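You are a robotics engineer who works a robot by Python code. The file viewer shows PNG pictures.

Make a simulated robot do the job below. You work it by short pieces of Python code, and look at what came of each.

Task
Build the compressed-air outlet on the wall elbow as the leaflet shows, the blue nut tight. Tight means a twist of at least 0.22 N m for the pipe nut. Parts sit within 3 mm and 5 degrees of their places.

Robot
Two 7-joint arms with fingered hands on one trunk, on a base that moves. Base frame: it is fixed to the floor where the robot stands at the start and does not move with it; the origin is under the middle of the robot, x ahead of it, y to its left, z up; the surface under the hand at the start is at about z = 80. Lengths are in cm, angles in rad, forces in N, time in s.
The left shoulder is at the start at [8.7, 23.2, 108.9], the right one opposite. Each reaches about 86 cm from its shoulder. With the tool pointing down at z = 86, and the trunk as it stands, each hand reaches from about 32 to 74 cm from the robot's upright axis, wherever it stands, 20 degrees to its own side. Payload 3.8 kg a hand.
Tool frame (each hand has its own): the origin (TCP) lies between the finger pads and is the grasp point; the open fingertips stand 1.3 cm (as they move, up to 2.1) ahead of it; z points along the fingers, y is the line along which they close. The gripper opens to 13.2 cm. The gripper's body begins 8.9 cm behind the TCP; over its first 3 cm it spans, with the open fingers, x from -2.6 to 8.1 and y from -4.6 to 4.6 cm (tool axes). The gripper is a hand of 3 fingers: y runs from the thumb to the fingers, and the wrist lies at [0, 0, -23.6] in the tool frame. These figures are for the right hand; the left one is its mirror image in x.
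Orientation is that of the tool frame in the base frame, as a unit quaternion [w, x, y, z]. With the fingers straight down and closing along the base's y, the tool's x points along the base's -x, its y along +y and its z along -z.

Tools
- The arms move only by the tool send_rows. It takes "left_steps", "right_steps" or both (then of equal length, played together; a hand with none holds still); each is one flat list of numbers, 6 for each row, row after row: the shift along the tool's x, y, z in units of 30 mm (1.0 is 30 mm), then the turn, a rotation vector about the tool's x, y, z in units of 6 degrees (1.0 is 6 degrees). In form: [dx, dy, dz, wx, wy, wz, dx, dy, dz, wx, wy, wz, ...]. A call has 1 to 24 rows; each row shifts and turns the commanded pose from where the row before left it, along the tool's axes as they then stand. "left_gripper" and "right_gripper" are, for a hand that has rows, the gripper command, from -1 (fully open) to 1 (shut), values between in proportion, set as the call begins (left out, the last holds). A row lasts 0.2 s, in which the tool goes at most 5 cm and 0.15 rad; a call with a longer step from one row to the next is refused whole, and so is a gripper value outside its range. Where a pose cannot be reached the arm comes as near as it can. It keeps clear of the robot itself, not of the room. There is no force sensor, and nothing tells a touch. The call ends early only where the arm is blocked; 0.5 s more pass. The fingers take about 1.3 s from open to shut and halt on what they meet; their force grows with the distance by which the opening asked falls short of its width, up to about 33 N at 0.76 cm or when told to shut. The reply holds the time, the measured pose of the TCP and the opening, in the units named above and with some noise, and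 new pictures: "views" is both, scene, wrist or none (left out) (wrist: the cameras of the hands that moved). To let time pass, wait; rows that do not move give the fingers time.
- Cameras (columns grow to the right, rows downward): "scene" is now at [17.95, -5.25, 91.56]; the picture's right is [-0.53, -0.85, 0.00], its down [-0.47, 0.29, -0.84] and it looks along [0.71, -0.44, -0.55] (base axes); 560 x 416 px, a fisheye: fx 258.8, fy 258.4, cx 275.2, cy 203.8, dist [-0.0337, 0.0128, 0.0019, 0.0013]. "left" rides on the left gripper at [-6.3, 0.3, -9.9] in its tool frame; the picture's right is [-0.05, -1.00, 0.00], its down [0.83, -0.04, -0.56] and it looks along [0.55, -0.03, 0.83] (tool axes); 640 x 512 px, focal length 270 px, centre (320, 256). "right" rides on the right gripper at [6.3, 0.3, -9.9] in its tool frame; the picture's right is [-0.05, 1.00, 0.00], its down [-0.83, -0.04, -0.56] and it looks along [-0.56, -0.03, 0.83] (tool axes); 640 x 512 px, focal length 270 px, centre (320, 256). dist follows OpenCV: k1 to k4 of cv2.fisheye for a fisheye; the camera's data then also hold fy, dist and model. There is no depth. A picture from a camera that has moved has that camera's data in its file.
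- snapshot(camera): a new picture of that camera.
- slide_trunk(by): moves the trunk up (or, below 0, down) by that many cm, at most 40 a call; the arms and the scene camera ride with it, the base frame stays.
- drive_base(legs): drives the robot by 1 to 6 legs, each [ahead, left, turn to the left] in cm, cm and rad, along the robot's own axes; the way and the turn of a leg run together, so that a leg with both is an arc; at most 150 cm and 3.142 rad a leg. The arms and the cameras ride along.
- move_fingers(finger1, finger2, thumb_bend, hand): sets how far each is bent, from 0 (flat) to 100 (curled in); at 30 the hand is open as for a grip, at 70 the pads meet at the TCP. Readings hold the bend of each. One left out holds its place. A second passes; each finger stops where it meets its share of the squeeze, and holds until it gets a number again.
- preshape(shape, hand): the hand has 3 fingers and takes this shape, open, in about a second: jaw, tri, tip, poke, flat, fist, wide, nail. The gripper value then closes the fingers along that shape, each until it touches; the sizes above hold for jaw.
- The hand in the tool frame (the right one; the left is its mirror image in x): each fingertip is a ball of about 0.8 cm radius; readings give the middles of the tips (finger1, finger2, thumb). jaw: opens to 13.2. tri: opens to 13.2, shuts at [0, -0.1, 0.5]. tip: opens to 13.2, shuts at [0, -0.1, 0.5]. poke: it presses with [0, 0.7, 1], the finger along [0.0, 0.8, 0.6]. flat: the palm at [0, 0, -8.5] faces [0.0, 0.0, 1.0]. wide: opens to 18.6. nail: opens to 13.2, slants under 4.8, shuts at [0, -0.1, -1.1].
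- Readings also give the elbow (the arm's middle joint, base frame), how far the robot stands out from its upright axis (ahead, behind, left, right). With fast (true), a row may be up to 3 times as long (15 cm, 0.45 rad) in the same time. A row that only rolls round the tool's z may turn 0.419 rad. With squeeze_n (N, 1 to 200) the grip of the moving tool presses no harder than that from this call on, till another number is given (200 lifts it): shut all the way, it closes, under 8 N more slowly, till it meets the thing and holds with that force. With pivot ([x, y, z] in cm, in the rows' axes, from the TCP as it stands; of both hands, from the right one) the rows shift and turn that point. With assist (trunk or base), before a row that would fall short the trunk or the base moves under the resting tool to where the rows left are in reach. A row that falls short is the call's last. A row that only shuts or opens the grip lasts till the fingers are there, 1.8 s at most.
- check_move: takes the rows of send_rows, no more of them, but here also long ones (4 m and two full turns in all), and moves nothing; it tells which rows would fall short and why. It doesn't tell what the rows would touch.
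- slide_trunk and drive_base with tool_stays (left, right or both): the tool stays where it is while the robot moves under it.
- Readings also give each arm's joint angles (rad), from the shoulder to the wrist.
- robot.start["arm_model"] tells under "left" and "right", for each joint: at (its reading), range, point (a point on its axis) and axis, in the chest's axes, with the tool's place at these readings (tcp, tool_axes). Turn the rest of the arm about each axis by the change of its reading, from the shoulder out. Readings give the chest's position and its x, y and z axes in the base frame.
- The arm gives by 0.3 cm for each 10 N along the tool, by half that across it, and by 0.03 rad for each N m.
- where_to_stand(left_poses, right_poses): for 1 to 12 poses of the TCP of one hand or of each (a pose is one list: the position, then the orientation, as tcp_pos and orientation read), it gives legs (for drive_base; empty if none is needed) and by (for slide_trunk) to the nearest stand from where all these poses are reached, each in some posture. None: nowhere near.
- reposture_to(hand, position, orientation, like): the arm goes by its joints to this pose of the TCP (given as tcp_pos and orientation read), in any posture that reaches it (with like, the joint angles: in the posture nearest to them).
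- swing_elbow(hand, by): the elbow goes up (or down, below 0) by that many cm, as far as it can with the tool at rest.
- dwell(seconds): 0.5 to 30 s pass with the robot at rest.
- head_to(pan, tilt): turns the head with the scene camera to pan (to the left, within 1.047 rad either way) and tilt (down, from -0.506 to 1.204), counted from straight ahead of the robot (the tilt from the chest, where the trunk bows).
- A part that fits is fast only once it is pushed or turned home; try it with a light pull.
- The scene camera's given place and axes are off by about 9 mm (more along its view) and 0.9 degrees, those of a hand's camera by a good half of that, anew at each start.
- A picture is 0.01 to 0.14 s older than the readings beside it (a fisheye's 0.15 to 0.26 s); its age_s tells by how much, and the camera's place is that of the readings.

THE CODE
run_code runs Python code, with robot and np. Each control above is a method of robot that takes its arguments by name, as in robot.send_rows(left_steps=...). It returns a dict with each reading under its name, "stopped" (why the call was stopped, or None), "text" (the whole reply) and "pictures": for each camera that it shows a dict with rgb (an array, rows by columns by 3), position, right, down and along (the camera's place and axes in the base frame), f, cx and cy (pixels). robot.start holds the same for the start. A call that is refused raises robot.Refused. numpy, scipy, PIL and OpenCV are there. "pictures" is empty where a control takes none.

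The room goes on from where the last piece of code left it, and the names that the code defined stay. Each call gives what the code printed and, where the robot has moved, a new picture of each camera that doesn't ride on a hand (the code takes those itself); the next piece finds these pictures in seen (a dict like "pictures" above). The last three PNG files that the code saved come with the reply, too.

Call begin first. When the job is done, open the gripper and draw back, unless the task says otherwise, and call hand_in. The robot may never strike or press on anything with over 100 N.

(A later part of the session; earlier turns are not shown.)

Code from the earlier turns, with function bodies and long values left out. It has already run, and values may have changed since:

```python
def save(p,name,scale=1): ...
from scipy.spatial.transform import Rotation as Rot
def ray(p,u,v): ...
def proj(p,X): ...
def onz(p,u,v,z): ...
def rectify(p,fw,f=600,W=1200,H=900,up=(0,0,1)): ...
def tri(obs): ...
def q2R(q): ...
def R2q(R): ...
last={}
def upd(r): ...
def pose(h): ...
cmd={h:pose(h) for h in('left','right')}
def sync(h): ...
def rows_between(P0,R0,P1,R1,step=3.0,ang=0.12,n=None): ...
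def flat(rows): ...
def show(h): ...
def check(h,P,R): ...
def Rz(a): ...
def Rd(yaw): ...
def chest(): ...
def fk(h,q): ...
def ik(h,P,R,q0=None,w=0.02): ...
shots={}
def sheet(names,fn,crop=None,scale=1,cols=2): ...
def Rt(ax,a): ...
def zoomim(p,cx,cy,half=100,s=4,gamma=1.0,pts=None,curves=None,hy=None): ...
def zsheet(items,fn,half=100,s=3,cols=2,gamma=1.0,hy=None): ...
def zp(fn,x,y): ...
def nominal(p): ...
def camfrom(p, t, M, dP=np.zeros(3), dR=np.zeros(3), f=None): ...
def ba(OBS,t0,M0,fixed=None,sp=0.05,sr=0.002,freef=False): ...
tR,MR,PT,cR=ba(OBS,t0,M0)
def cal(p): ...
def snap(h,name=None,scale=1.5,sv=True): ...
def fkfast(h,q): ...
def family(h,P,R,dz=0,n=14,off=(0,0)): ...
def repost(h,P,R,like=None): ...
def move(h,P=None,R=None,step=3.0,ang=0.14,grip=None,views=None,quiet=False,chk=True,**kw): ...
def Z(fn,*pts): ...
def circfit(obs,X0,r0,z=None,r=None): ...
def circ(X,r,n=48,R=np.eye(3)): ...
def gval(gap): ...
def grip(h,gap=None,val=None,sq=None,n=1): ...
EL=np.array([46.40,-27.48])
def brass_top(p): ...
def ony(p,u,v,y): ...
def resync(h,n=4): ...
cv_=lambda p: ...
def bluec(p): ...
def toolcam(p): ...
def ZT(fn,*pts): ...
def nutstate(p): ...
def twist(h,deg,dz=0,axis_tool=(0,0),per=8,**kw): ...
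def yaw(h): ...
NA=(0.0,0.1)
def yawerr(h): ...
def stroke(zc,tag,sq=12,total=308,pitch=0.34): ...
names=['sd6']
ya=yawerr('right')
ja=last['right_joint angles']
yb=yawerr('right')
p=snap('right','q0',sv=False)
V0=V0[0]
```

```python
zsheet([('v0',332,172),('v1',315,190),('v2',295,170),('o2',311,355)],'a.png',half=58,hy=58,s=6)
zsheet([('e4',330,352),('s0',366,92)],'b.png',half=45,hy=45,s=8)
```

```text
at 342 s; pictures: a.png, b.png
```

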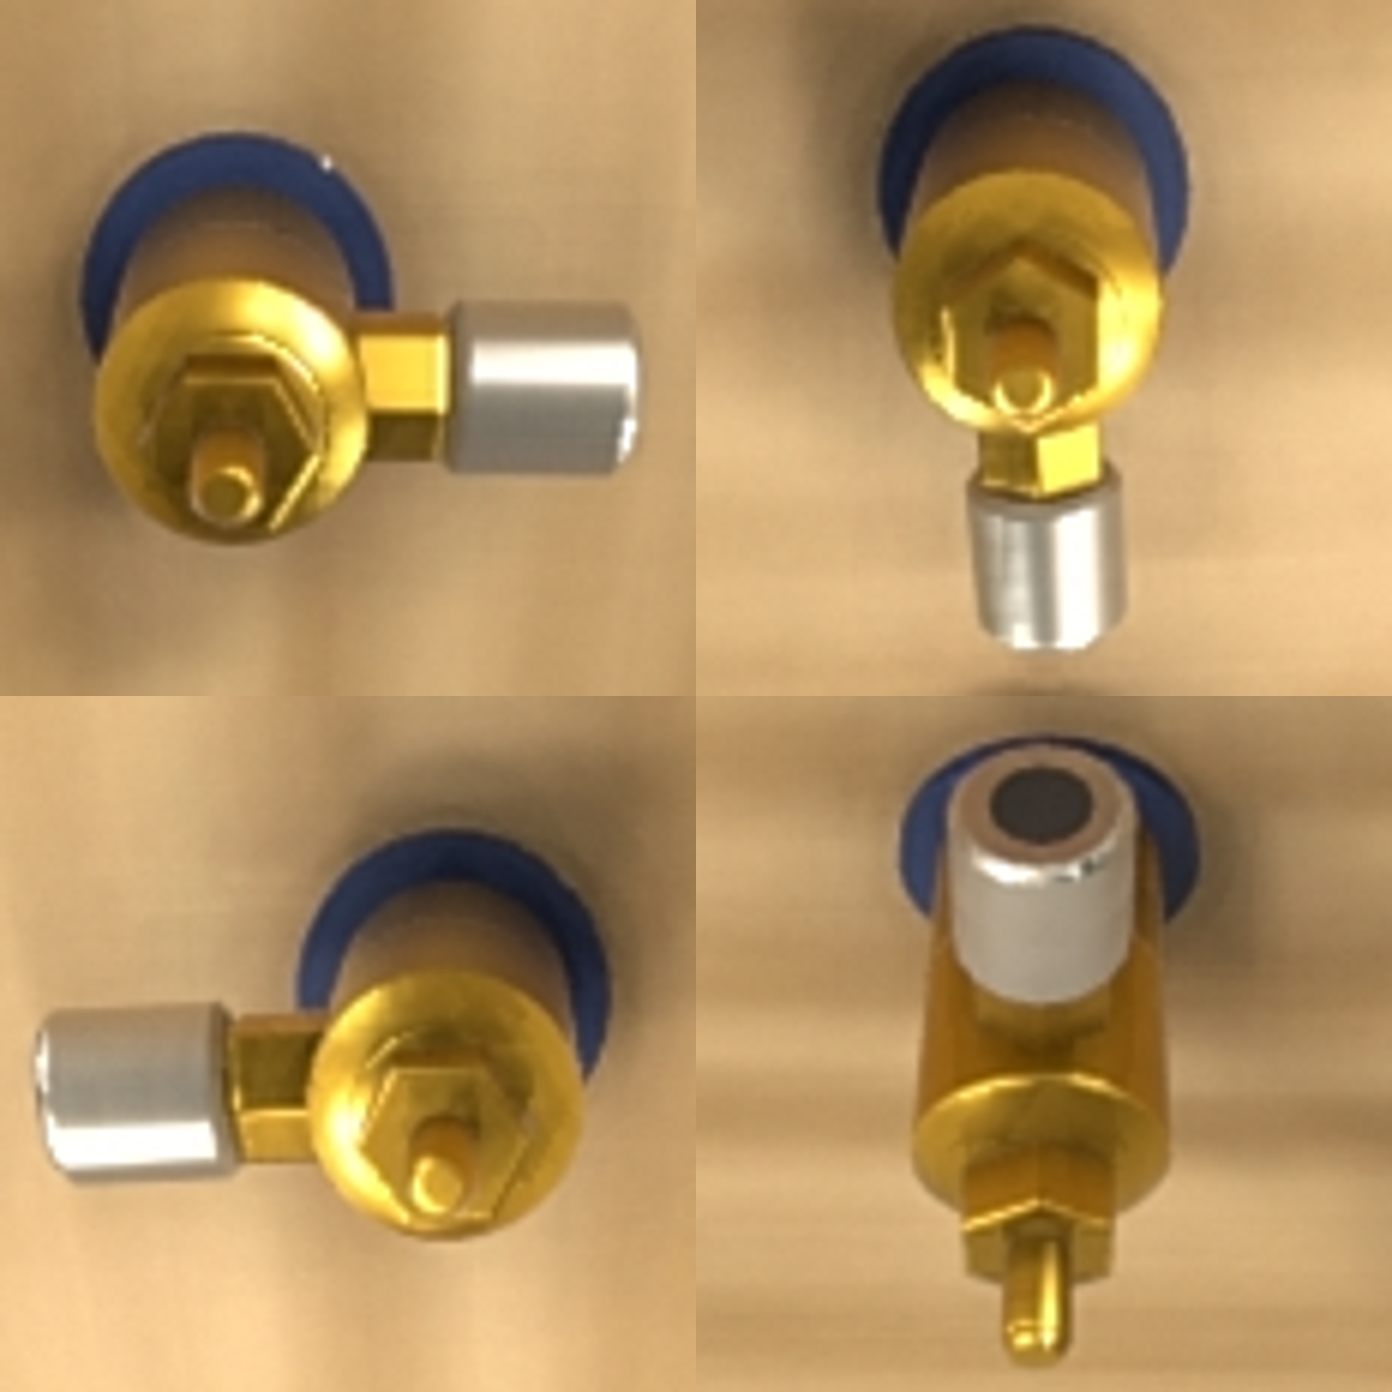

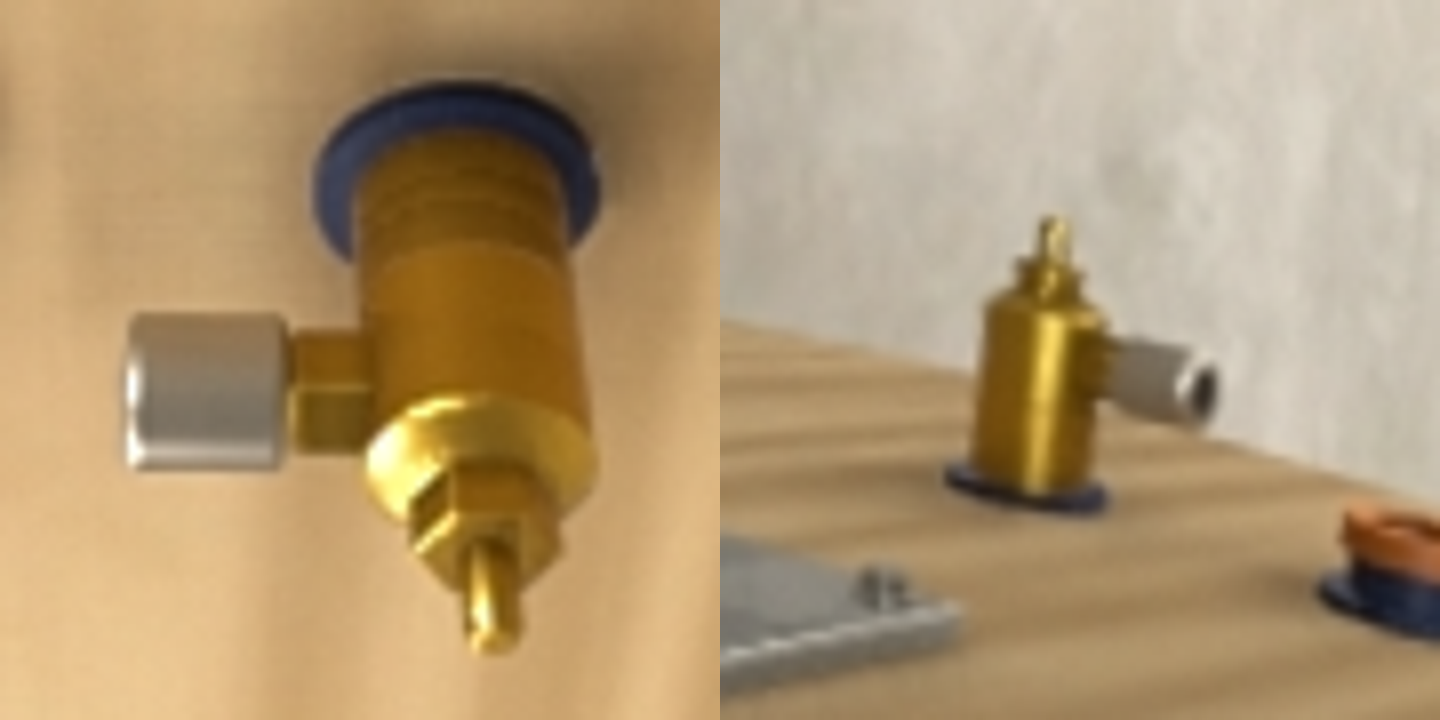

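```python
stem=tri(Z('a.png',(226,496),(1022,392),(437,1186),(1036,1352))+Z('b.png',(492,643)));print('stem',stem)
vs=circfit(Z('a.png',(230,279),(95,412),(367,415),(230,546),(1028,171),(892,300),(1164,302),(446,971),(308,1108),(583,1108),(446,1242),(1040,1076),(912,1150),(1170,1150)),V0,1.6)
vb=circfit(Z('a.png',(237,131),(80,290),(394,288),(1033,24),(877,185),(1191,185),(455,826),(296,987),(613,987),(897,850),(1201,850)),V0,2.2)
vbb=circfit(Z('a.png',(237,186),(160,218),(315,218),(1033,78),(955,110),(1112,110),(455,880),(375,913),(535,913)),V0,1.6,r=vs[3])
o1=tri(Z('a.png',(1041,804),(641,388),(32,1096))+Z('b.png',(122,392)));print('outlet end',o1)
o2=tri(Z('a.png',(452,388),(232,1090))+Z('b.png',(288,392)));print('outlet start',o2)
d=o1[0]-vs[:3];print('outlet yaw',np.degrees(np.arctan2(d[1],d[0])))
# outlet direction from its silhouette lines at its height
zo=o1[0][2]
for a,b in [((460,388),(630,388)),((225,1090),(45,1096)),((1045,490),(1053,630))]:
    (p1,u1,v1),(p2,u2,v2)=Z('a.png',a,b);A_=onz(p1,u1,v1,zo);B_=onz(p2,u2,v2,zo);print(A_.round(2),B_.round(2),np.degrees(np.arctan2(*(B_-A_)[1::-1])))
e1=(PT['C']+PT['D']-PT['A']-PT['B']);e2=(PT['B']+PT['C']-PT['A']-PT['D'])
print('plate yaw',np.degrees(np.arctan2(e1[1],e1[0])),np.degrees(np.arctan2(e2[1],e2[0]))-90)
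```

```text
stem (array([ 51.45497478, -47.08564702,  87.31548916]), [array([ 0.7, -1.5]), array([-1.3, -2.3]), array([-1. , -1.5]), array([-0.7,  1.4]), array([-0.7,  0.6])])
circle [ 51.466 -47.103  84.982   1.57 ] rms 0.084
circle [ 51.515 -47.099  80.406   2.172] rms 0.053
circle [ 51.499 -47.097  80.853   1.57 ] rms 0.049
outlet end (array([ 46.61294205, -47.58548343,  83.81347654]), [array([-0.1, -0.3]), array([-0.9, -0.2]), array([ 1. , -0.9]), array([-1.1,  0.7])])
outlet start (array([ 48.92860145, -47.34470607,  83.77178181]), [array([-1.2, -1. ]), array([-0.3, -1.6]), array([-0.7,  0.7])])
outlet yaw -174.31797944743616
[ 48.74 -47.31  83.81] [ 46.68 -47.56  83.81] -172.98206871393967
[ 48.87 -47.45  83.81] [ 46.69 -47.65  83.81] -174.81097981242232
[ 48.57 -47.5   83.81] [ 46.47 -47.71  83.81] -174.3128499995978
plate yaw 6.2580372345214315 6.252047850900183
at 342 s; pictures: none, as the robot has not moved
```

```python
V=np.array([51.49,-47.10]);R=Rd(186);off=-0.18*R[:,1]
grip('right',5.3)
B=np.array([0.17,0.14,0.05])   # commanded minus measured, from the last moves
move('right',np.r_[V,91]+off+B,R)
p=snap('right','v3',sv=False);print(p['tcp'][0]-off, proj(p,stem[0]))
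move('right',np.r_[V,88.8]+off+B,R,step=1.2)
p=snap('right','v3',sv=False);print(p['tcp'][0]-off)
zsheet([('v3',315,225,dict(curves=[proj(p,circ(vs,vs[3])),proj(p,circ(vb,vb[3]))],pts=[proj(p,stem[0])]))],'a.png',half=110,hy=90,s=4,cols=1)
```

```text
grip gap 5.26 bend [54.0, 54.0, 54.0] tips [[1.17, 3.52, 0.58], [-1.2, 3.55, 0.58], [-0.02, -3.52, 0.41]] None
right t 345.9 P [ 51.51 -46.89  90.89] err [-0.13 -0.11 -0.16] rot err deg [ 0.01 -0.11 -0.27] gap 5.27 stopped None
[ 51.52708305 -47.1014169   90.94219855] [313.88545493 217.33915759]
right t 346.8 P [ 51.5  -46.92  88.76] err [-0.14 -0.14 -0.09] rot err deg [ 0.11  0.01 -0.04] gap 5.27 stopped None
[ 51.5522334  -47.13066781  88.73595346]
at 347 s; pictures: scene, a.png
```

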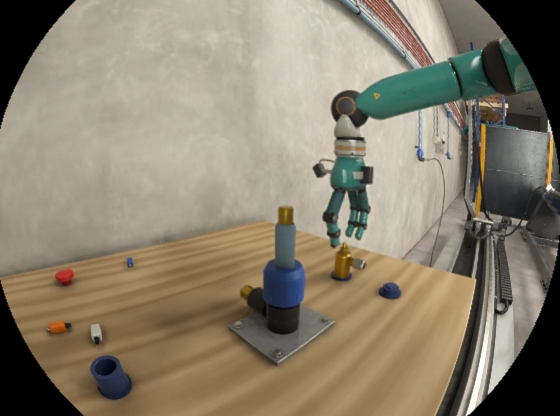

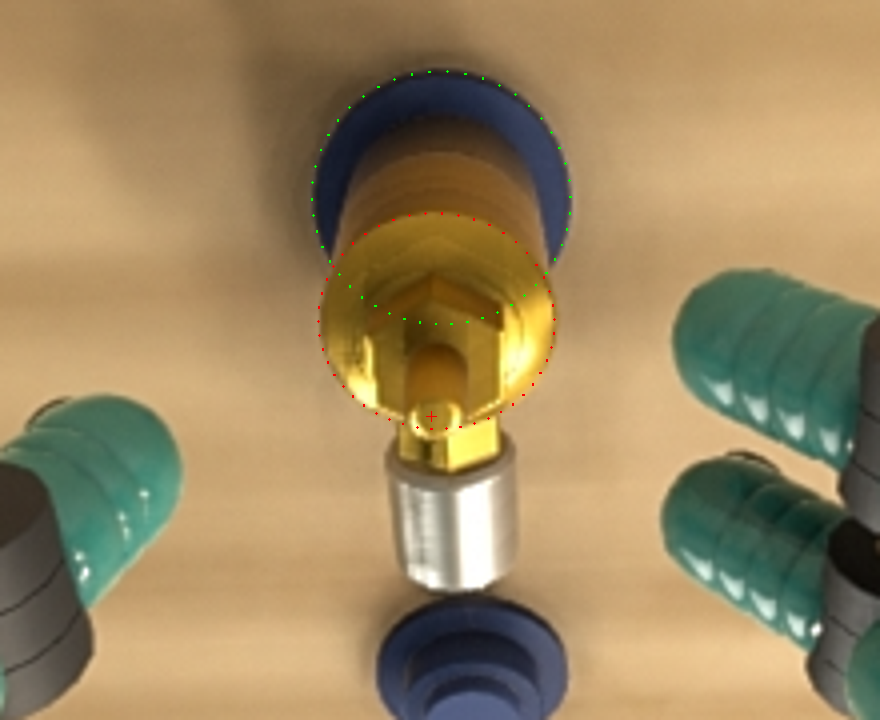

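```python
move('right',np.r_[V,83.9]+off+B,R,step=1.2)
p=snap('right','v4',sv=False);print(p['tcp'][0]-off)
a=p['rgb'].astype(int)[150:330,250:380];m=(a[...,0]>90)&(a[...,2]<0.35*a[...,0]);print(np.argwhere(m).mean(0)+[150,250],m.sum())
assert m.sum()>2500
grip('right',3.8,sq=7)
grip('right',val=1,sq=7)
grip('right',val=1,sq=24,n=3)
p=snap('right','v5',sv=False);print(p['tcp'][0]-off)
move('right',cmd['right'][0]+[0,0,3.2],step=0.6)
p=snap('right','v6',sv=False);s=snap('scene','vs6',sv=False)
zsheet([('v4',315,265),('v5',315,265),('v6',315,265),('vs6',345,245)],'a.png',half=90,hy=110,s=3)
```

```text
right t 348.2 P [ 51.48 -46.87  83.77] err [-0.16 -0.09 -0.18] rot err deg [ 0.11  0.12 -0.04] gap 5.27 stopped None
[ 51.42787957 -47.07854795  83.7450462 ]
[258.44870188 314.56347359] 5585
grip gap 3.91 bend [58.0, 58.0, 58.0] tips [[1.26, 2.74, 0.47], [-1.13, 2.7, 0.51], [-0.03, -2.79, 0.35]] None
grip gap 2.67 bend [62.0, 62.0, 62.0] tips [[1.18, 2.23, 0.5], [-1.2, 2.15, 0.56], [0.04, -2.06, 0.37]] None
grip gap 2.56 bend [63.0, 63.0, 63.0] tips [[1.22, 2.02, 0.48], [-1.17, 1.98, 0.53], [0.03, -1.98, 0.26]] None
[ 51.42086219 -47.06473832  83.76334734]
right t 352.6 P [ 51.44 -46.91  86.97] err [-0.2  -0.13 -0.18] rot err deg [ 0.11  0.01 -0.04] gap 2.56 stopped None
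at 353 s; pictures: scene, a.png
```

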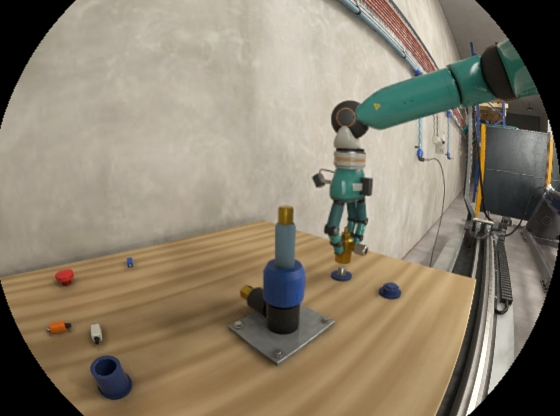

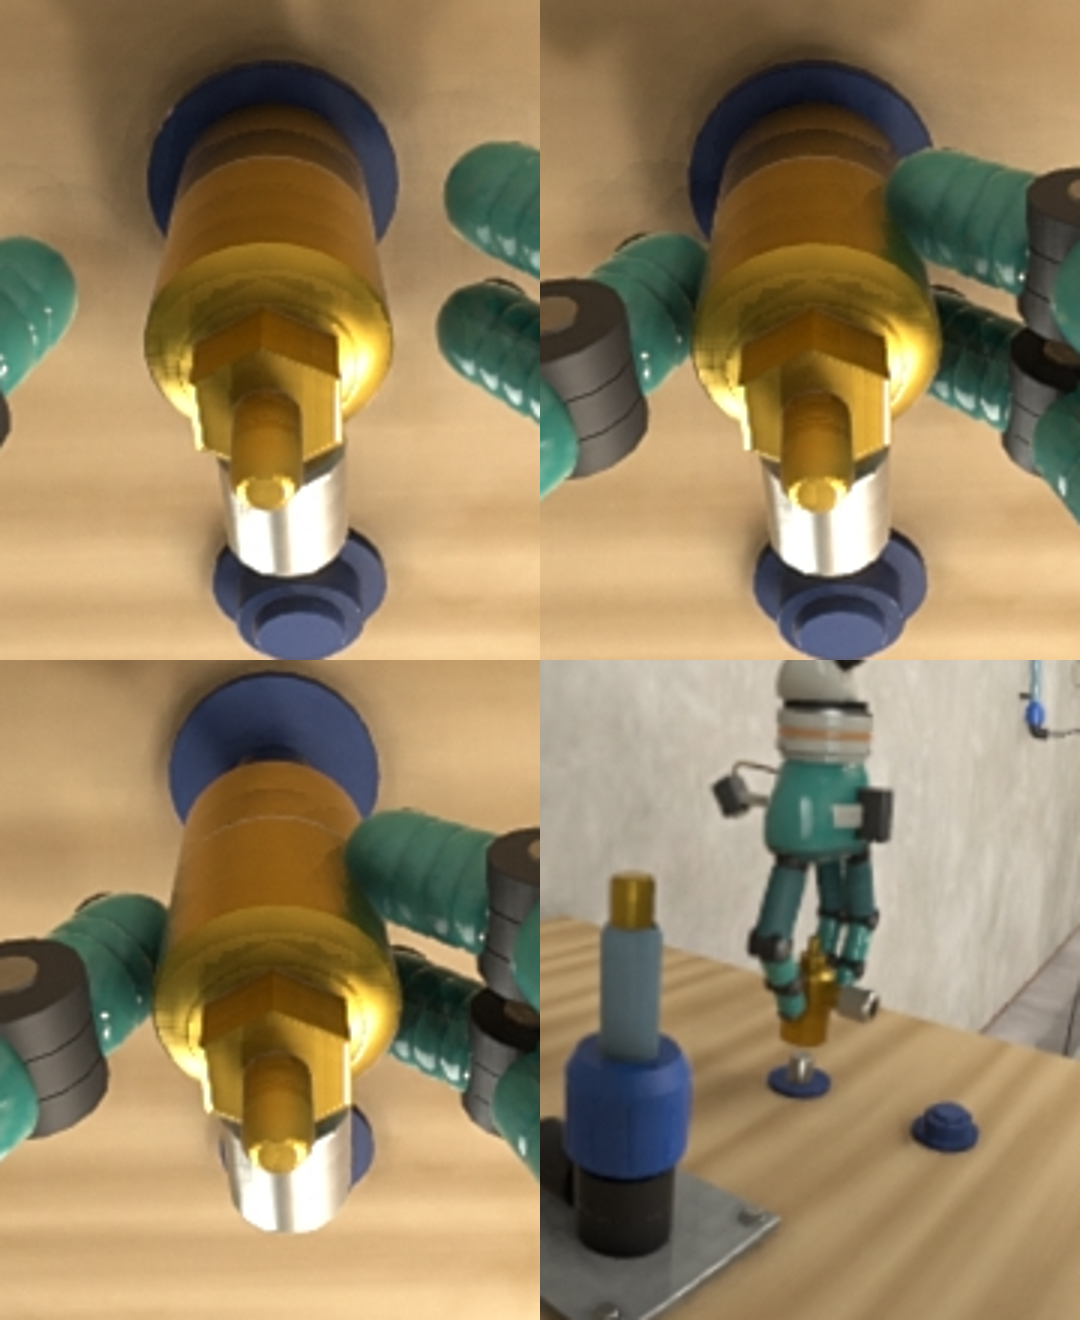

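```python
move('right',[cmd['right'][0][0],cmd['right'][0][1],104],step=2.5)
R=Rd(186.5)
vin=np.array([0.07,0.22,0])
move('right',np.r_[EL,104]-R@vin+B,R,step=2.5)
move('right',np.r_[EL,102.1]-R@vin+B,R,step=1)
p=snap('right','v7',sv=False);s=snap('scene','vs7',sv=False);print(p['tcp'][0]+R@vin)
zsheet([('v7',315,215),('vs7',290,205)],'a.png',half=55,hy=70,s=6)
zsheet([('q0',317,190),('v6',315,215)],'b.png',half=55,hy=50,s=6)
```

```text
right t 355.0 P [ 51.61 -47.03 103.79] err [-0.03 -0.25 -0.21] rot err deg [ 0.11  0.01 -0.04] gap 2.56 stopped None
right t 357.9 P [ 46.32 -27.28 103.98] err [-0.16 -0.15 -0.07] rot err deg [-0.01  0.11 -0.08] gap 2.56 stopped None
right t 358.7 P [ 46.46 -27.18 102.11] err [-0.02 -0.05 -0.04] rot err deg [-0.01  0.11 -0.08] gap 2.56 stopped None
[ 46.49267351 -27.38625683 102.10357536]
at 359 s; pictures: scene, a.png, b.png
```

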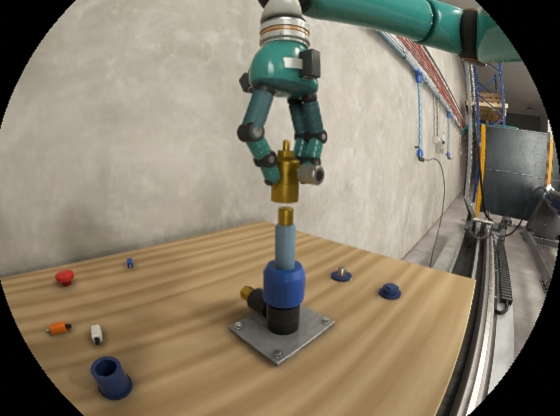

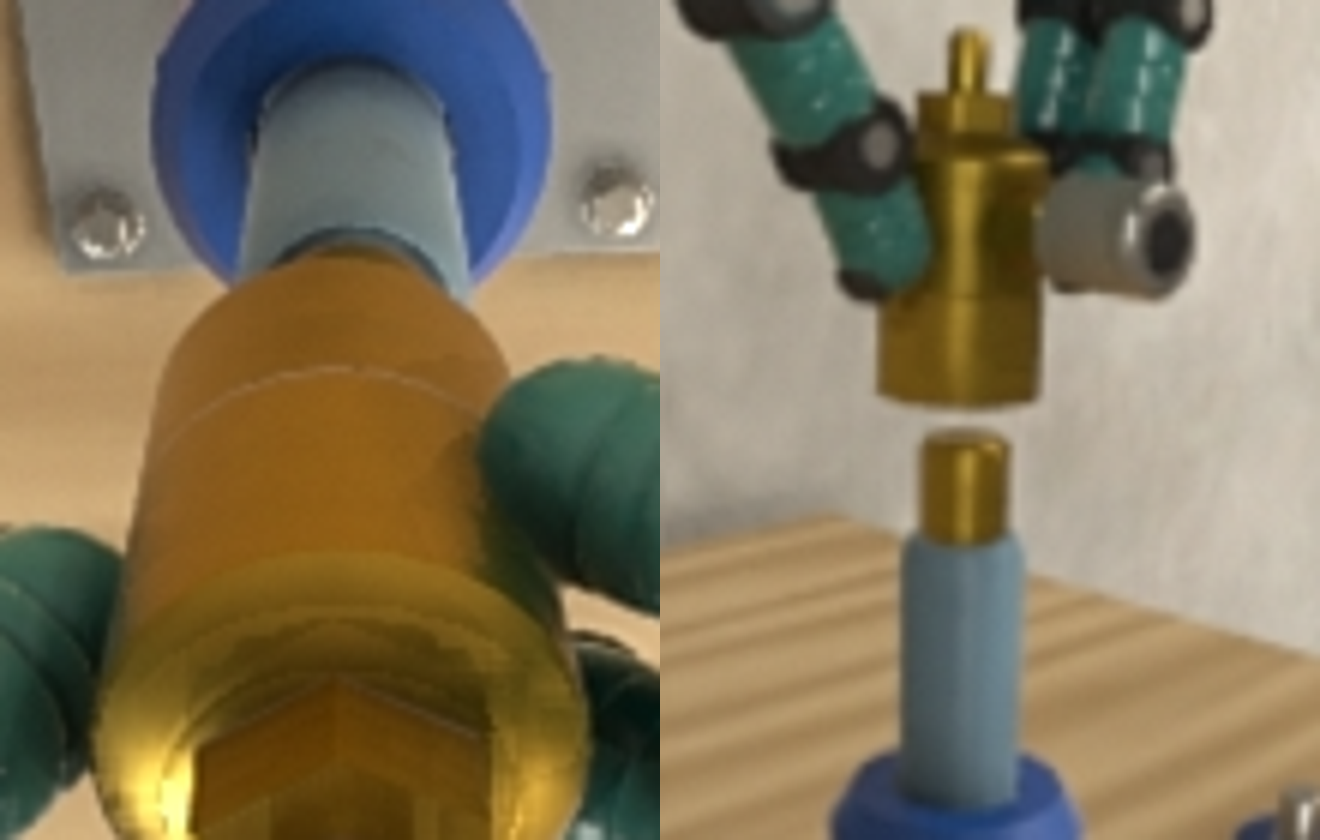

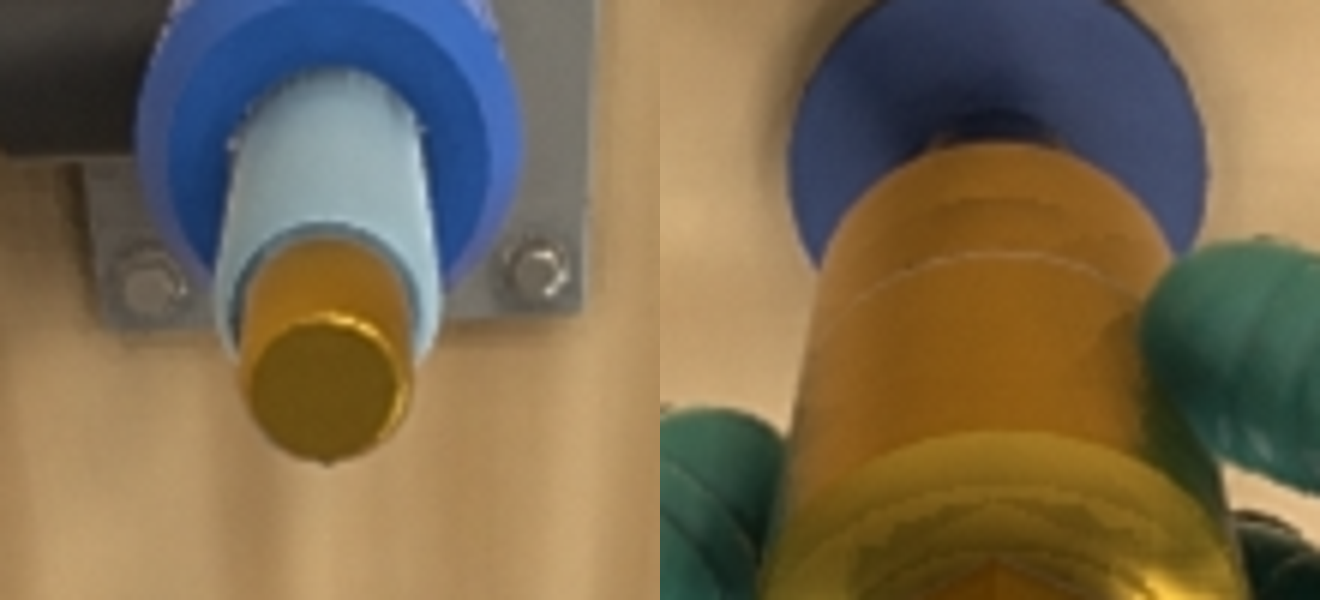

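```python
move('right',cmd['right'][0]+0.14*R[:,1]+[0,0,-0.5],step=0.5)
p=snap('right','v8',sv=False);s=snap('scene','vs8',sv=False);print(p['tcp'][0]+R@vin)
zsheet([('v8',315,205),('vs8',288,205)],'a.png',half=42,hy=50,s=8)
```

```text
right t 359.5 P [ 46.44 -27.31 101.63] err [-0.05 -0.04 -0.02] rot err deg [-0.12  0.11 -0.08] gap 2.56 stopped None
[ 46.51865314 -27.55861977 101.56457776]
at 360 s; pictures: scene, a.png
```

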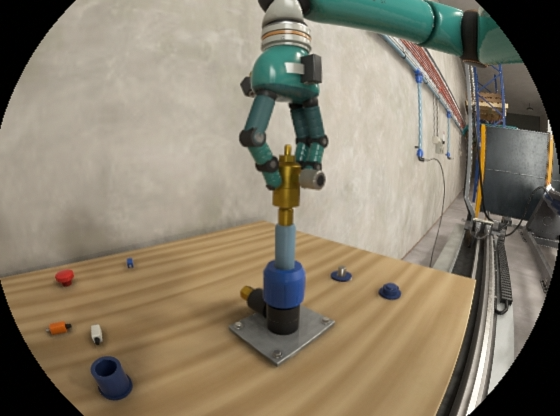

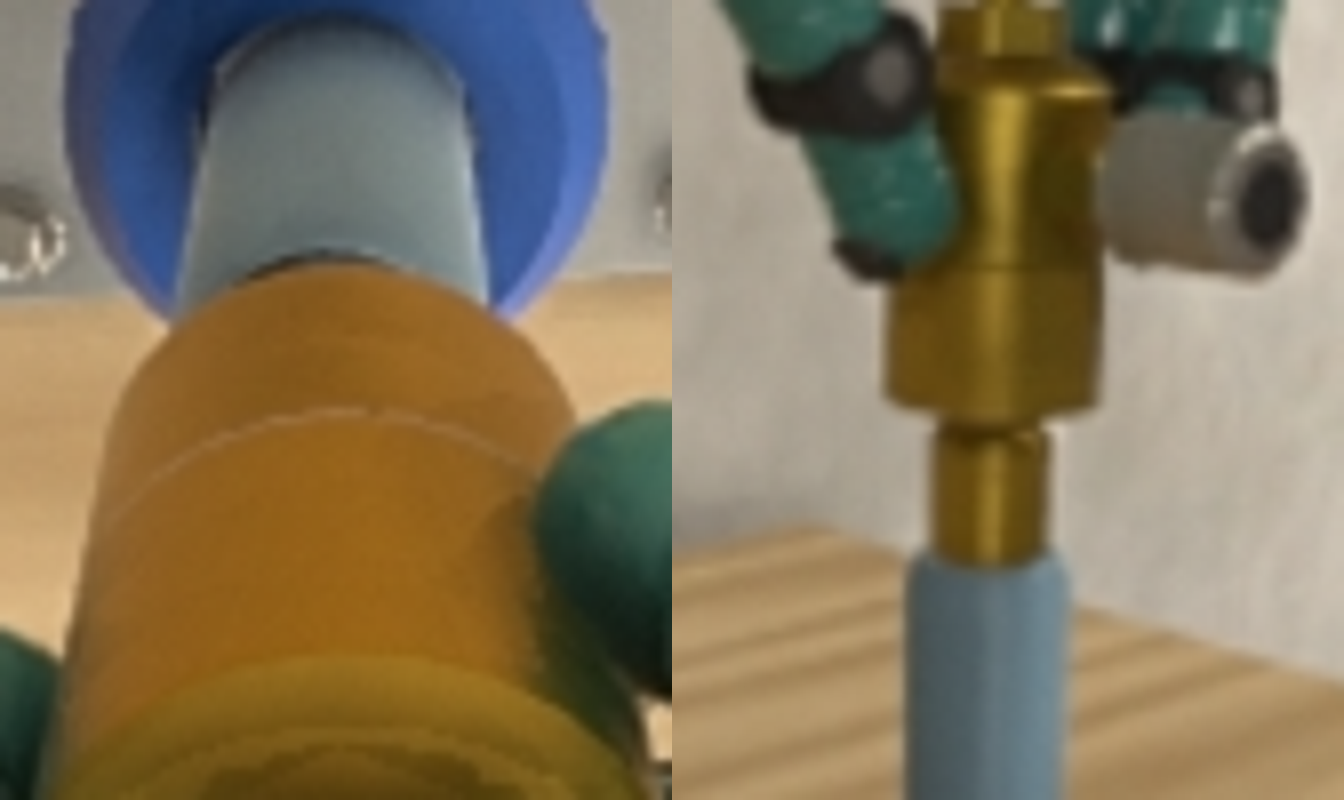

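```python
move('right',cmd['right'][0]-0.06*R[:,1]-0.04*R[:,0]+[0,0,-0.1],step=0.5)
for k in range(9):
    move('right',cmd['right'][0]+[0,0,-0.3],step=0.3,quiet=True)
    p=snap('right','v9',sv=False);e=p['tcp'][0]-cmd['right'][0];print(p['tcp'][0].round(2),e.round(2),last['right_finger_gap'])
    if e[2]>0.3: break
s=snap('scene','vs9',sv=False)
zsheet([('v9',315,245),('vs9',288,215)],'a.png',half=70,hy=100,s=4)
```

```text
right t 359.8 P [ 46.44 -27.3  101.63] err [-0.   -0.09  0.08] rot err deg [-0.01  0.11 -0.08] gap 2.56 stopped None
[ 46.49 -27.45 101.23] [ 0.04 -0.24 -0.02] 2.56
[ 46.37 -27.46 100.93] [-0.08 -0.25 -0.02] 2.56
[ 46.25 -27.3  100.62] [-0.19 -0.09 -0.03] 2.56
[ 46.41 -27.33 100.5 ] [-0.04 -0.12  0.15] 2.57
[ 46.28 -27.39 100.15] [-0.17 -0.18  0.1 ] 2.57
[ 46.37 -27.32  99.95] [-0.07 -0.1   0.2 ] 2.57
[ 46.3  -27.31  99.8 ] [-0.15 -0.1   0.35] 2.59
at 363 s; pictures: scene, a.png
```

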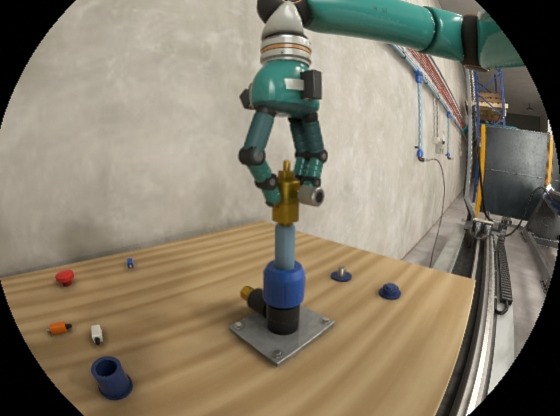

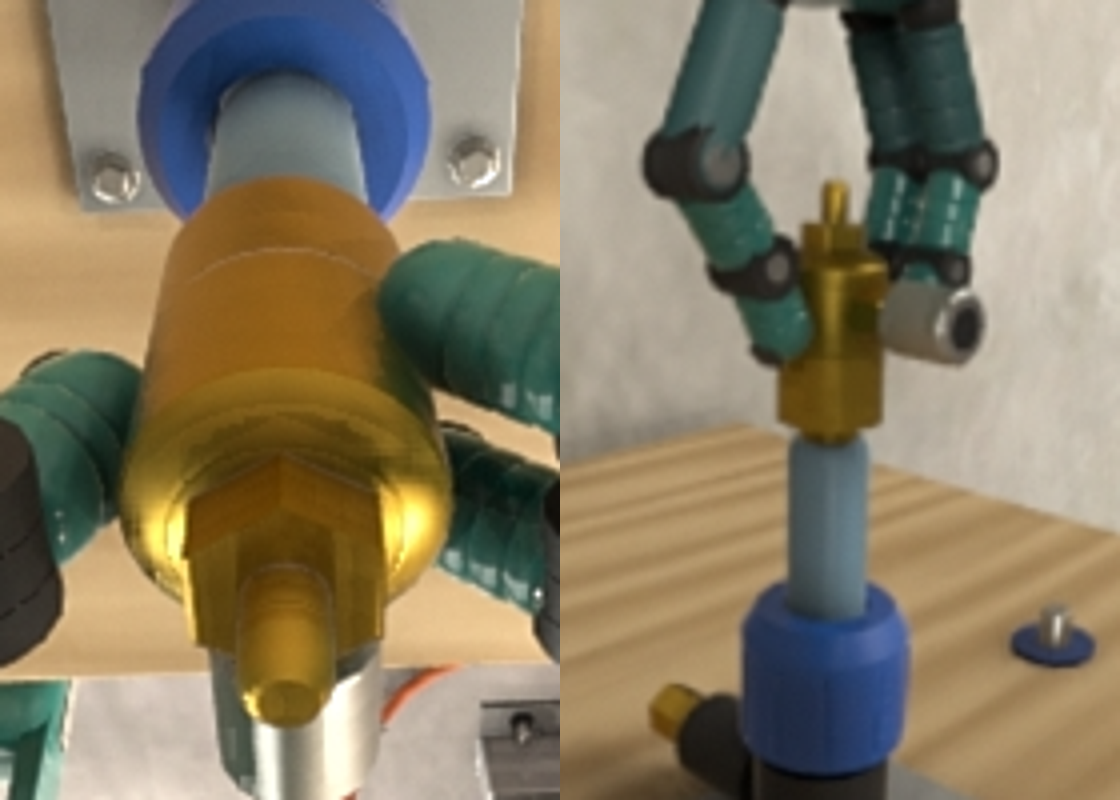

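```python
for k in range(6):
    move('right',cmd['right'][0]+[0,0,-0.22],step=0.3,quiet=True)
    p=snap('right','v10',sv=False);e=p['tcp'][0]-cmd['right'][0];print(p['tcp'][0].round(2),e.round(2),last['right_finger_gap'])
    if e[2]>0.8: break
s=snap('scene','vs10',sv=False)
zsheet([('v10',315,245),('vs10',288,215)],'a.png',half=70,hy=100,s=4)
```

```text
[ 46.32 -27.29  99.72] [-0.13 -0.07  0.49] 2.6
[ 46.26 -27.24  99.65] [-0.19 -0.03  0.64] 2.59
[ 46.32 -27.22  99.56] [-0.12 -0.    0.77] 2.6
[ 46.44 -27.33  99.23] [-0.01 -0.12  0.66] 2.61
[ 46.35 -27.25  99.25] [-0.1  -0.04  0.9 ] 2.61
at 366 s; pictures: scene, a.png
```

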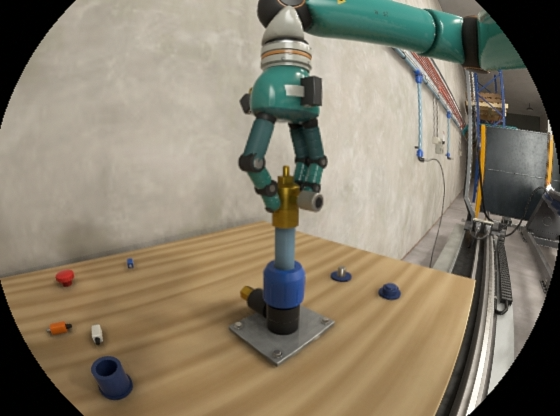

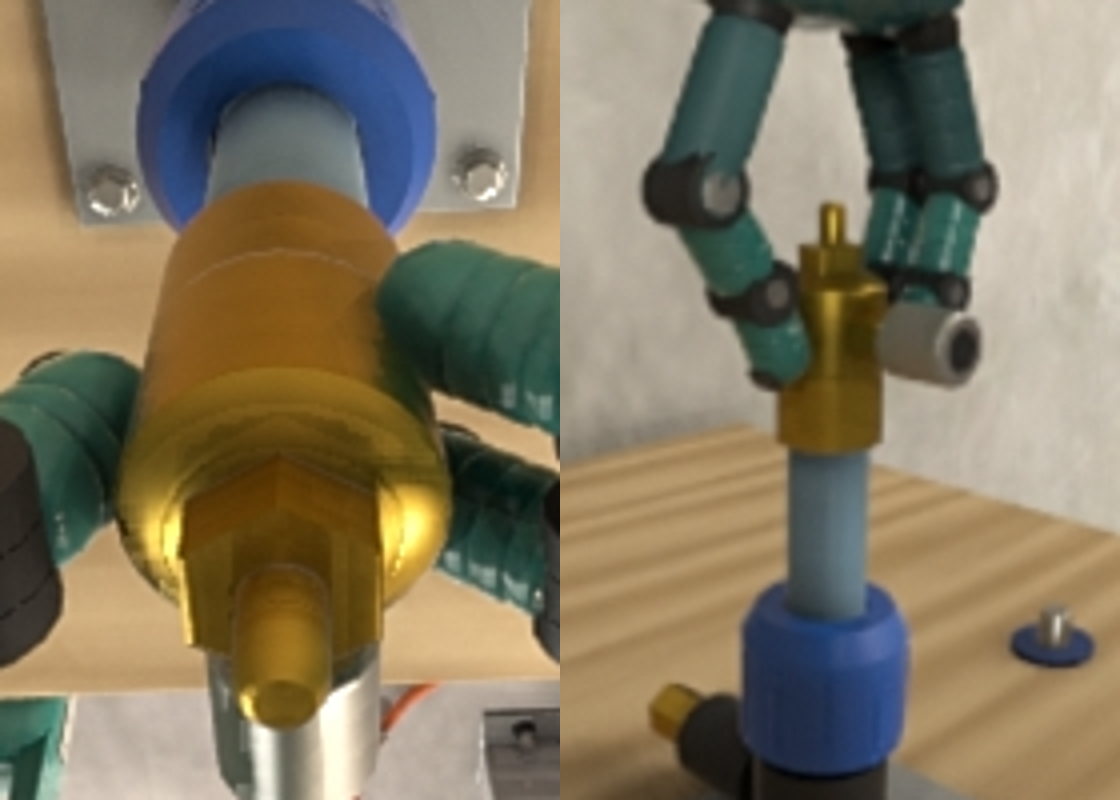

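```python
x0,y0=cmd['right'][0][:2]
move('right',[x0,y0,99.3],step=0.4)
move('right',[x0,y0,99.62],step=0.2)
s=snap('scene','vs11',sv=False);p=snap('right','v11',sv=False);print(p['tcp'][0])
move('right',[x0,y0,99.3],step=0.2)
grip('right',5.3,n=2)
p=snap('right','v12',sv=False)
move('right',[x0,y0,107.5],step=2)
s=snap('scene','vs12',sv=False);p=snap('right','v13',sv=False)
move('right',[x0,y0,107.5],Rd(96));p=snap('right','v14',sv=False)
zsheet([('vs10',288,215),('vs11',288,215),('vs12',288,215)],'a.png',half=40,hy=60,s=6,cols=3)
zsheet([('v13',315,180),('v14',315,180)],'b.png',half=75,hy=100,s=5,cols=2)
```

```text
right t 366.6 P [ 46.35 -27.28  99.3 ] err [-0.09 -0.07  0.  ] rot err deg [-0.12  0.11 -0.19] gap 2.59 stopped None
right t 367.4 P [ 46.38 -27.36  99.61] err [-0.06 -0.15 -0.01] rot err deg [-0.01  0.11 -0.19] gap 2.61 stopped None
[ 46.35678718 -27.34688148  99.65128815]
right t 368.1 P [ 46.47 -27.43  99.36] err [ 0.03 -0.22  0.06] rot err deg [-0.01  0.11 -0.19] gap 2.61 stopped None
grip gap 5.27 bend [54.0, 54.0, 54.0] tips [[1.26, 3.37, 0.5], [-1.22, 3.38, 0.51], [-0.07, -3.52, 0.4]] None
right t 371.0 P [ 46.5  -27.47 107.55] err [ 0.06 -0.26  0.05] rot err deg [-0.01  0.11 -0.19] gap 5.3 stopped None
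right t 373.7 P [ 46.41 -27.34 107.46] err [-0.03 -0.13 -0.04] rot err deg [0.   0.   0.16] gap 5.3 stopped None
at 374 s; pictures: scene, a.png, b.png
```

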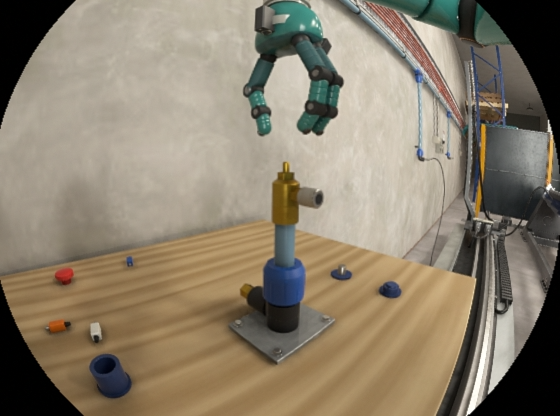

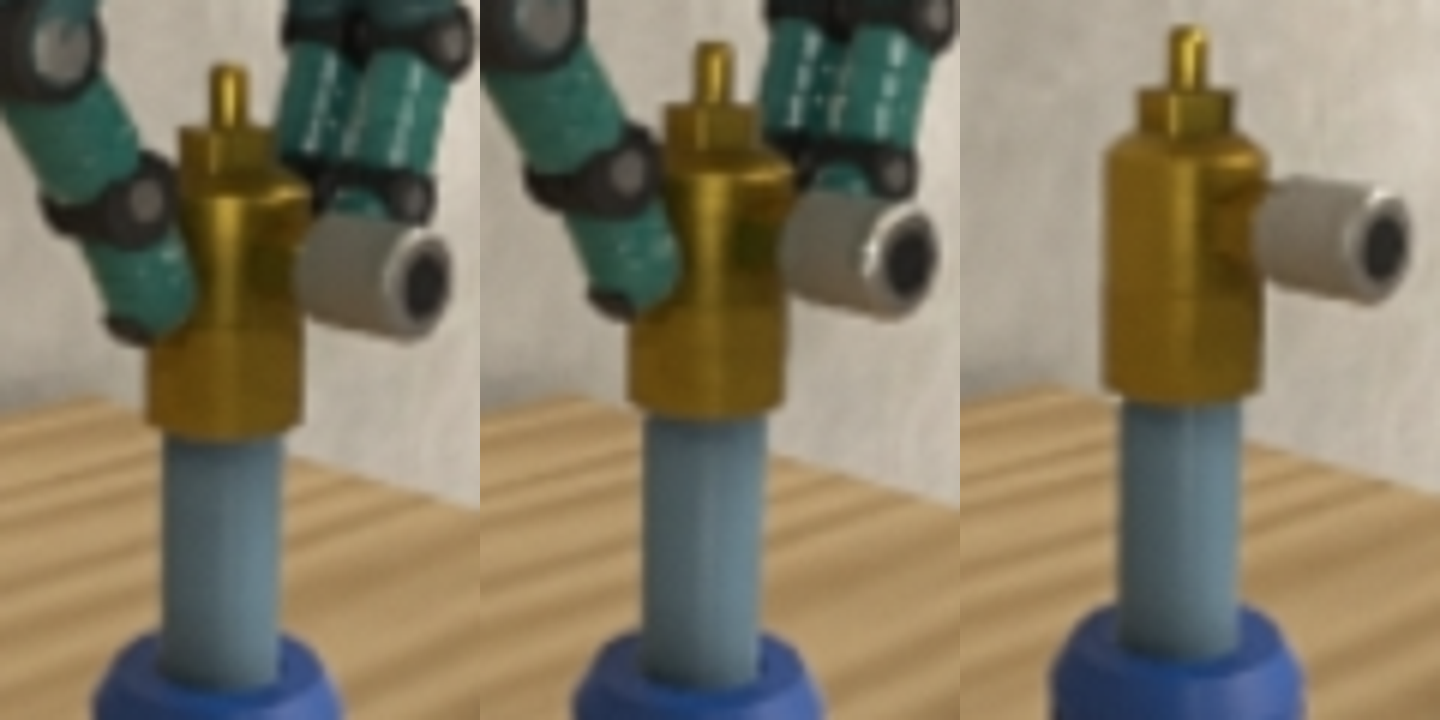

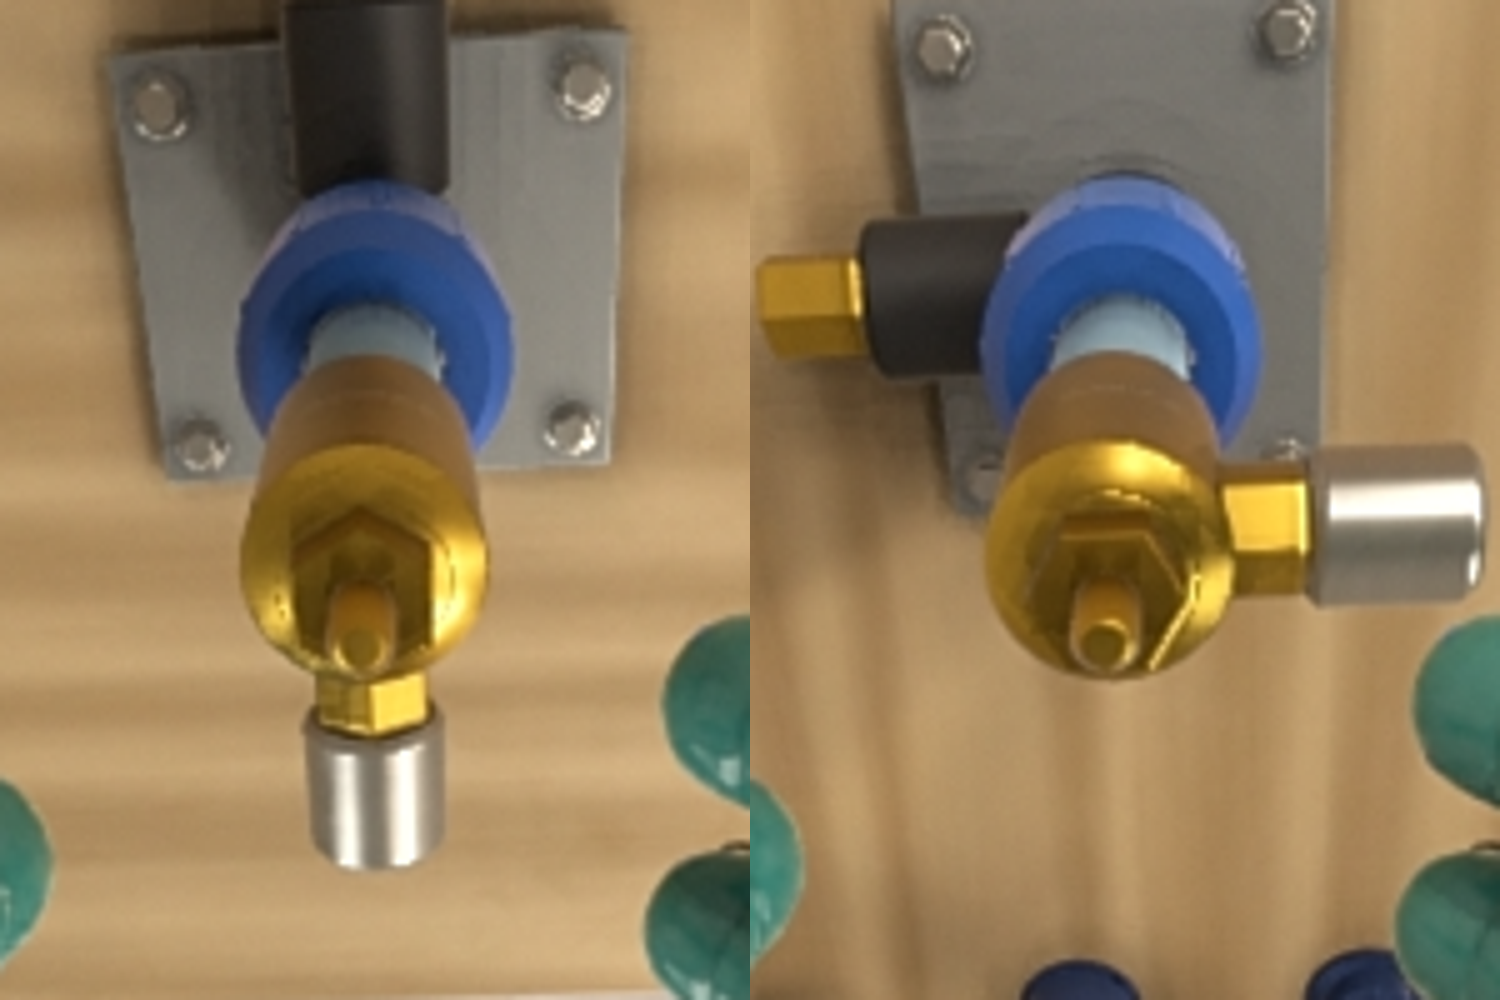

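```python
zsheet([('vs9',287,228),('vs10',287,228),('vs11',287,228),('vs12',287,224)],'a.png',half=22,hy=22,s=14,cols=2,gamma=0.7)
zsheet([('v9',315,195),('v10',315,195),('v11',315,195),('v12',315,195)],'b.png',half=45,hy=45,s=7,cols=2,gamma=0.7)
```

```text
at 374 s; pictures: a.png, b.png
```

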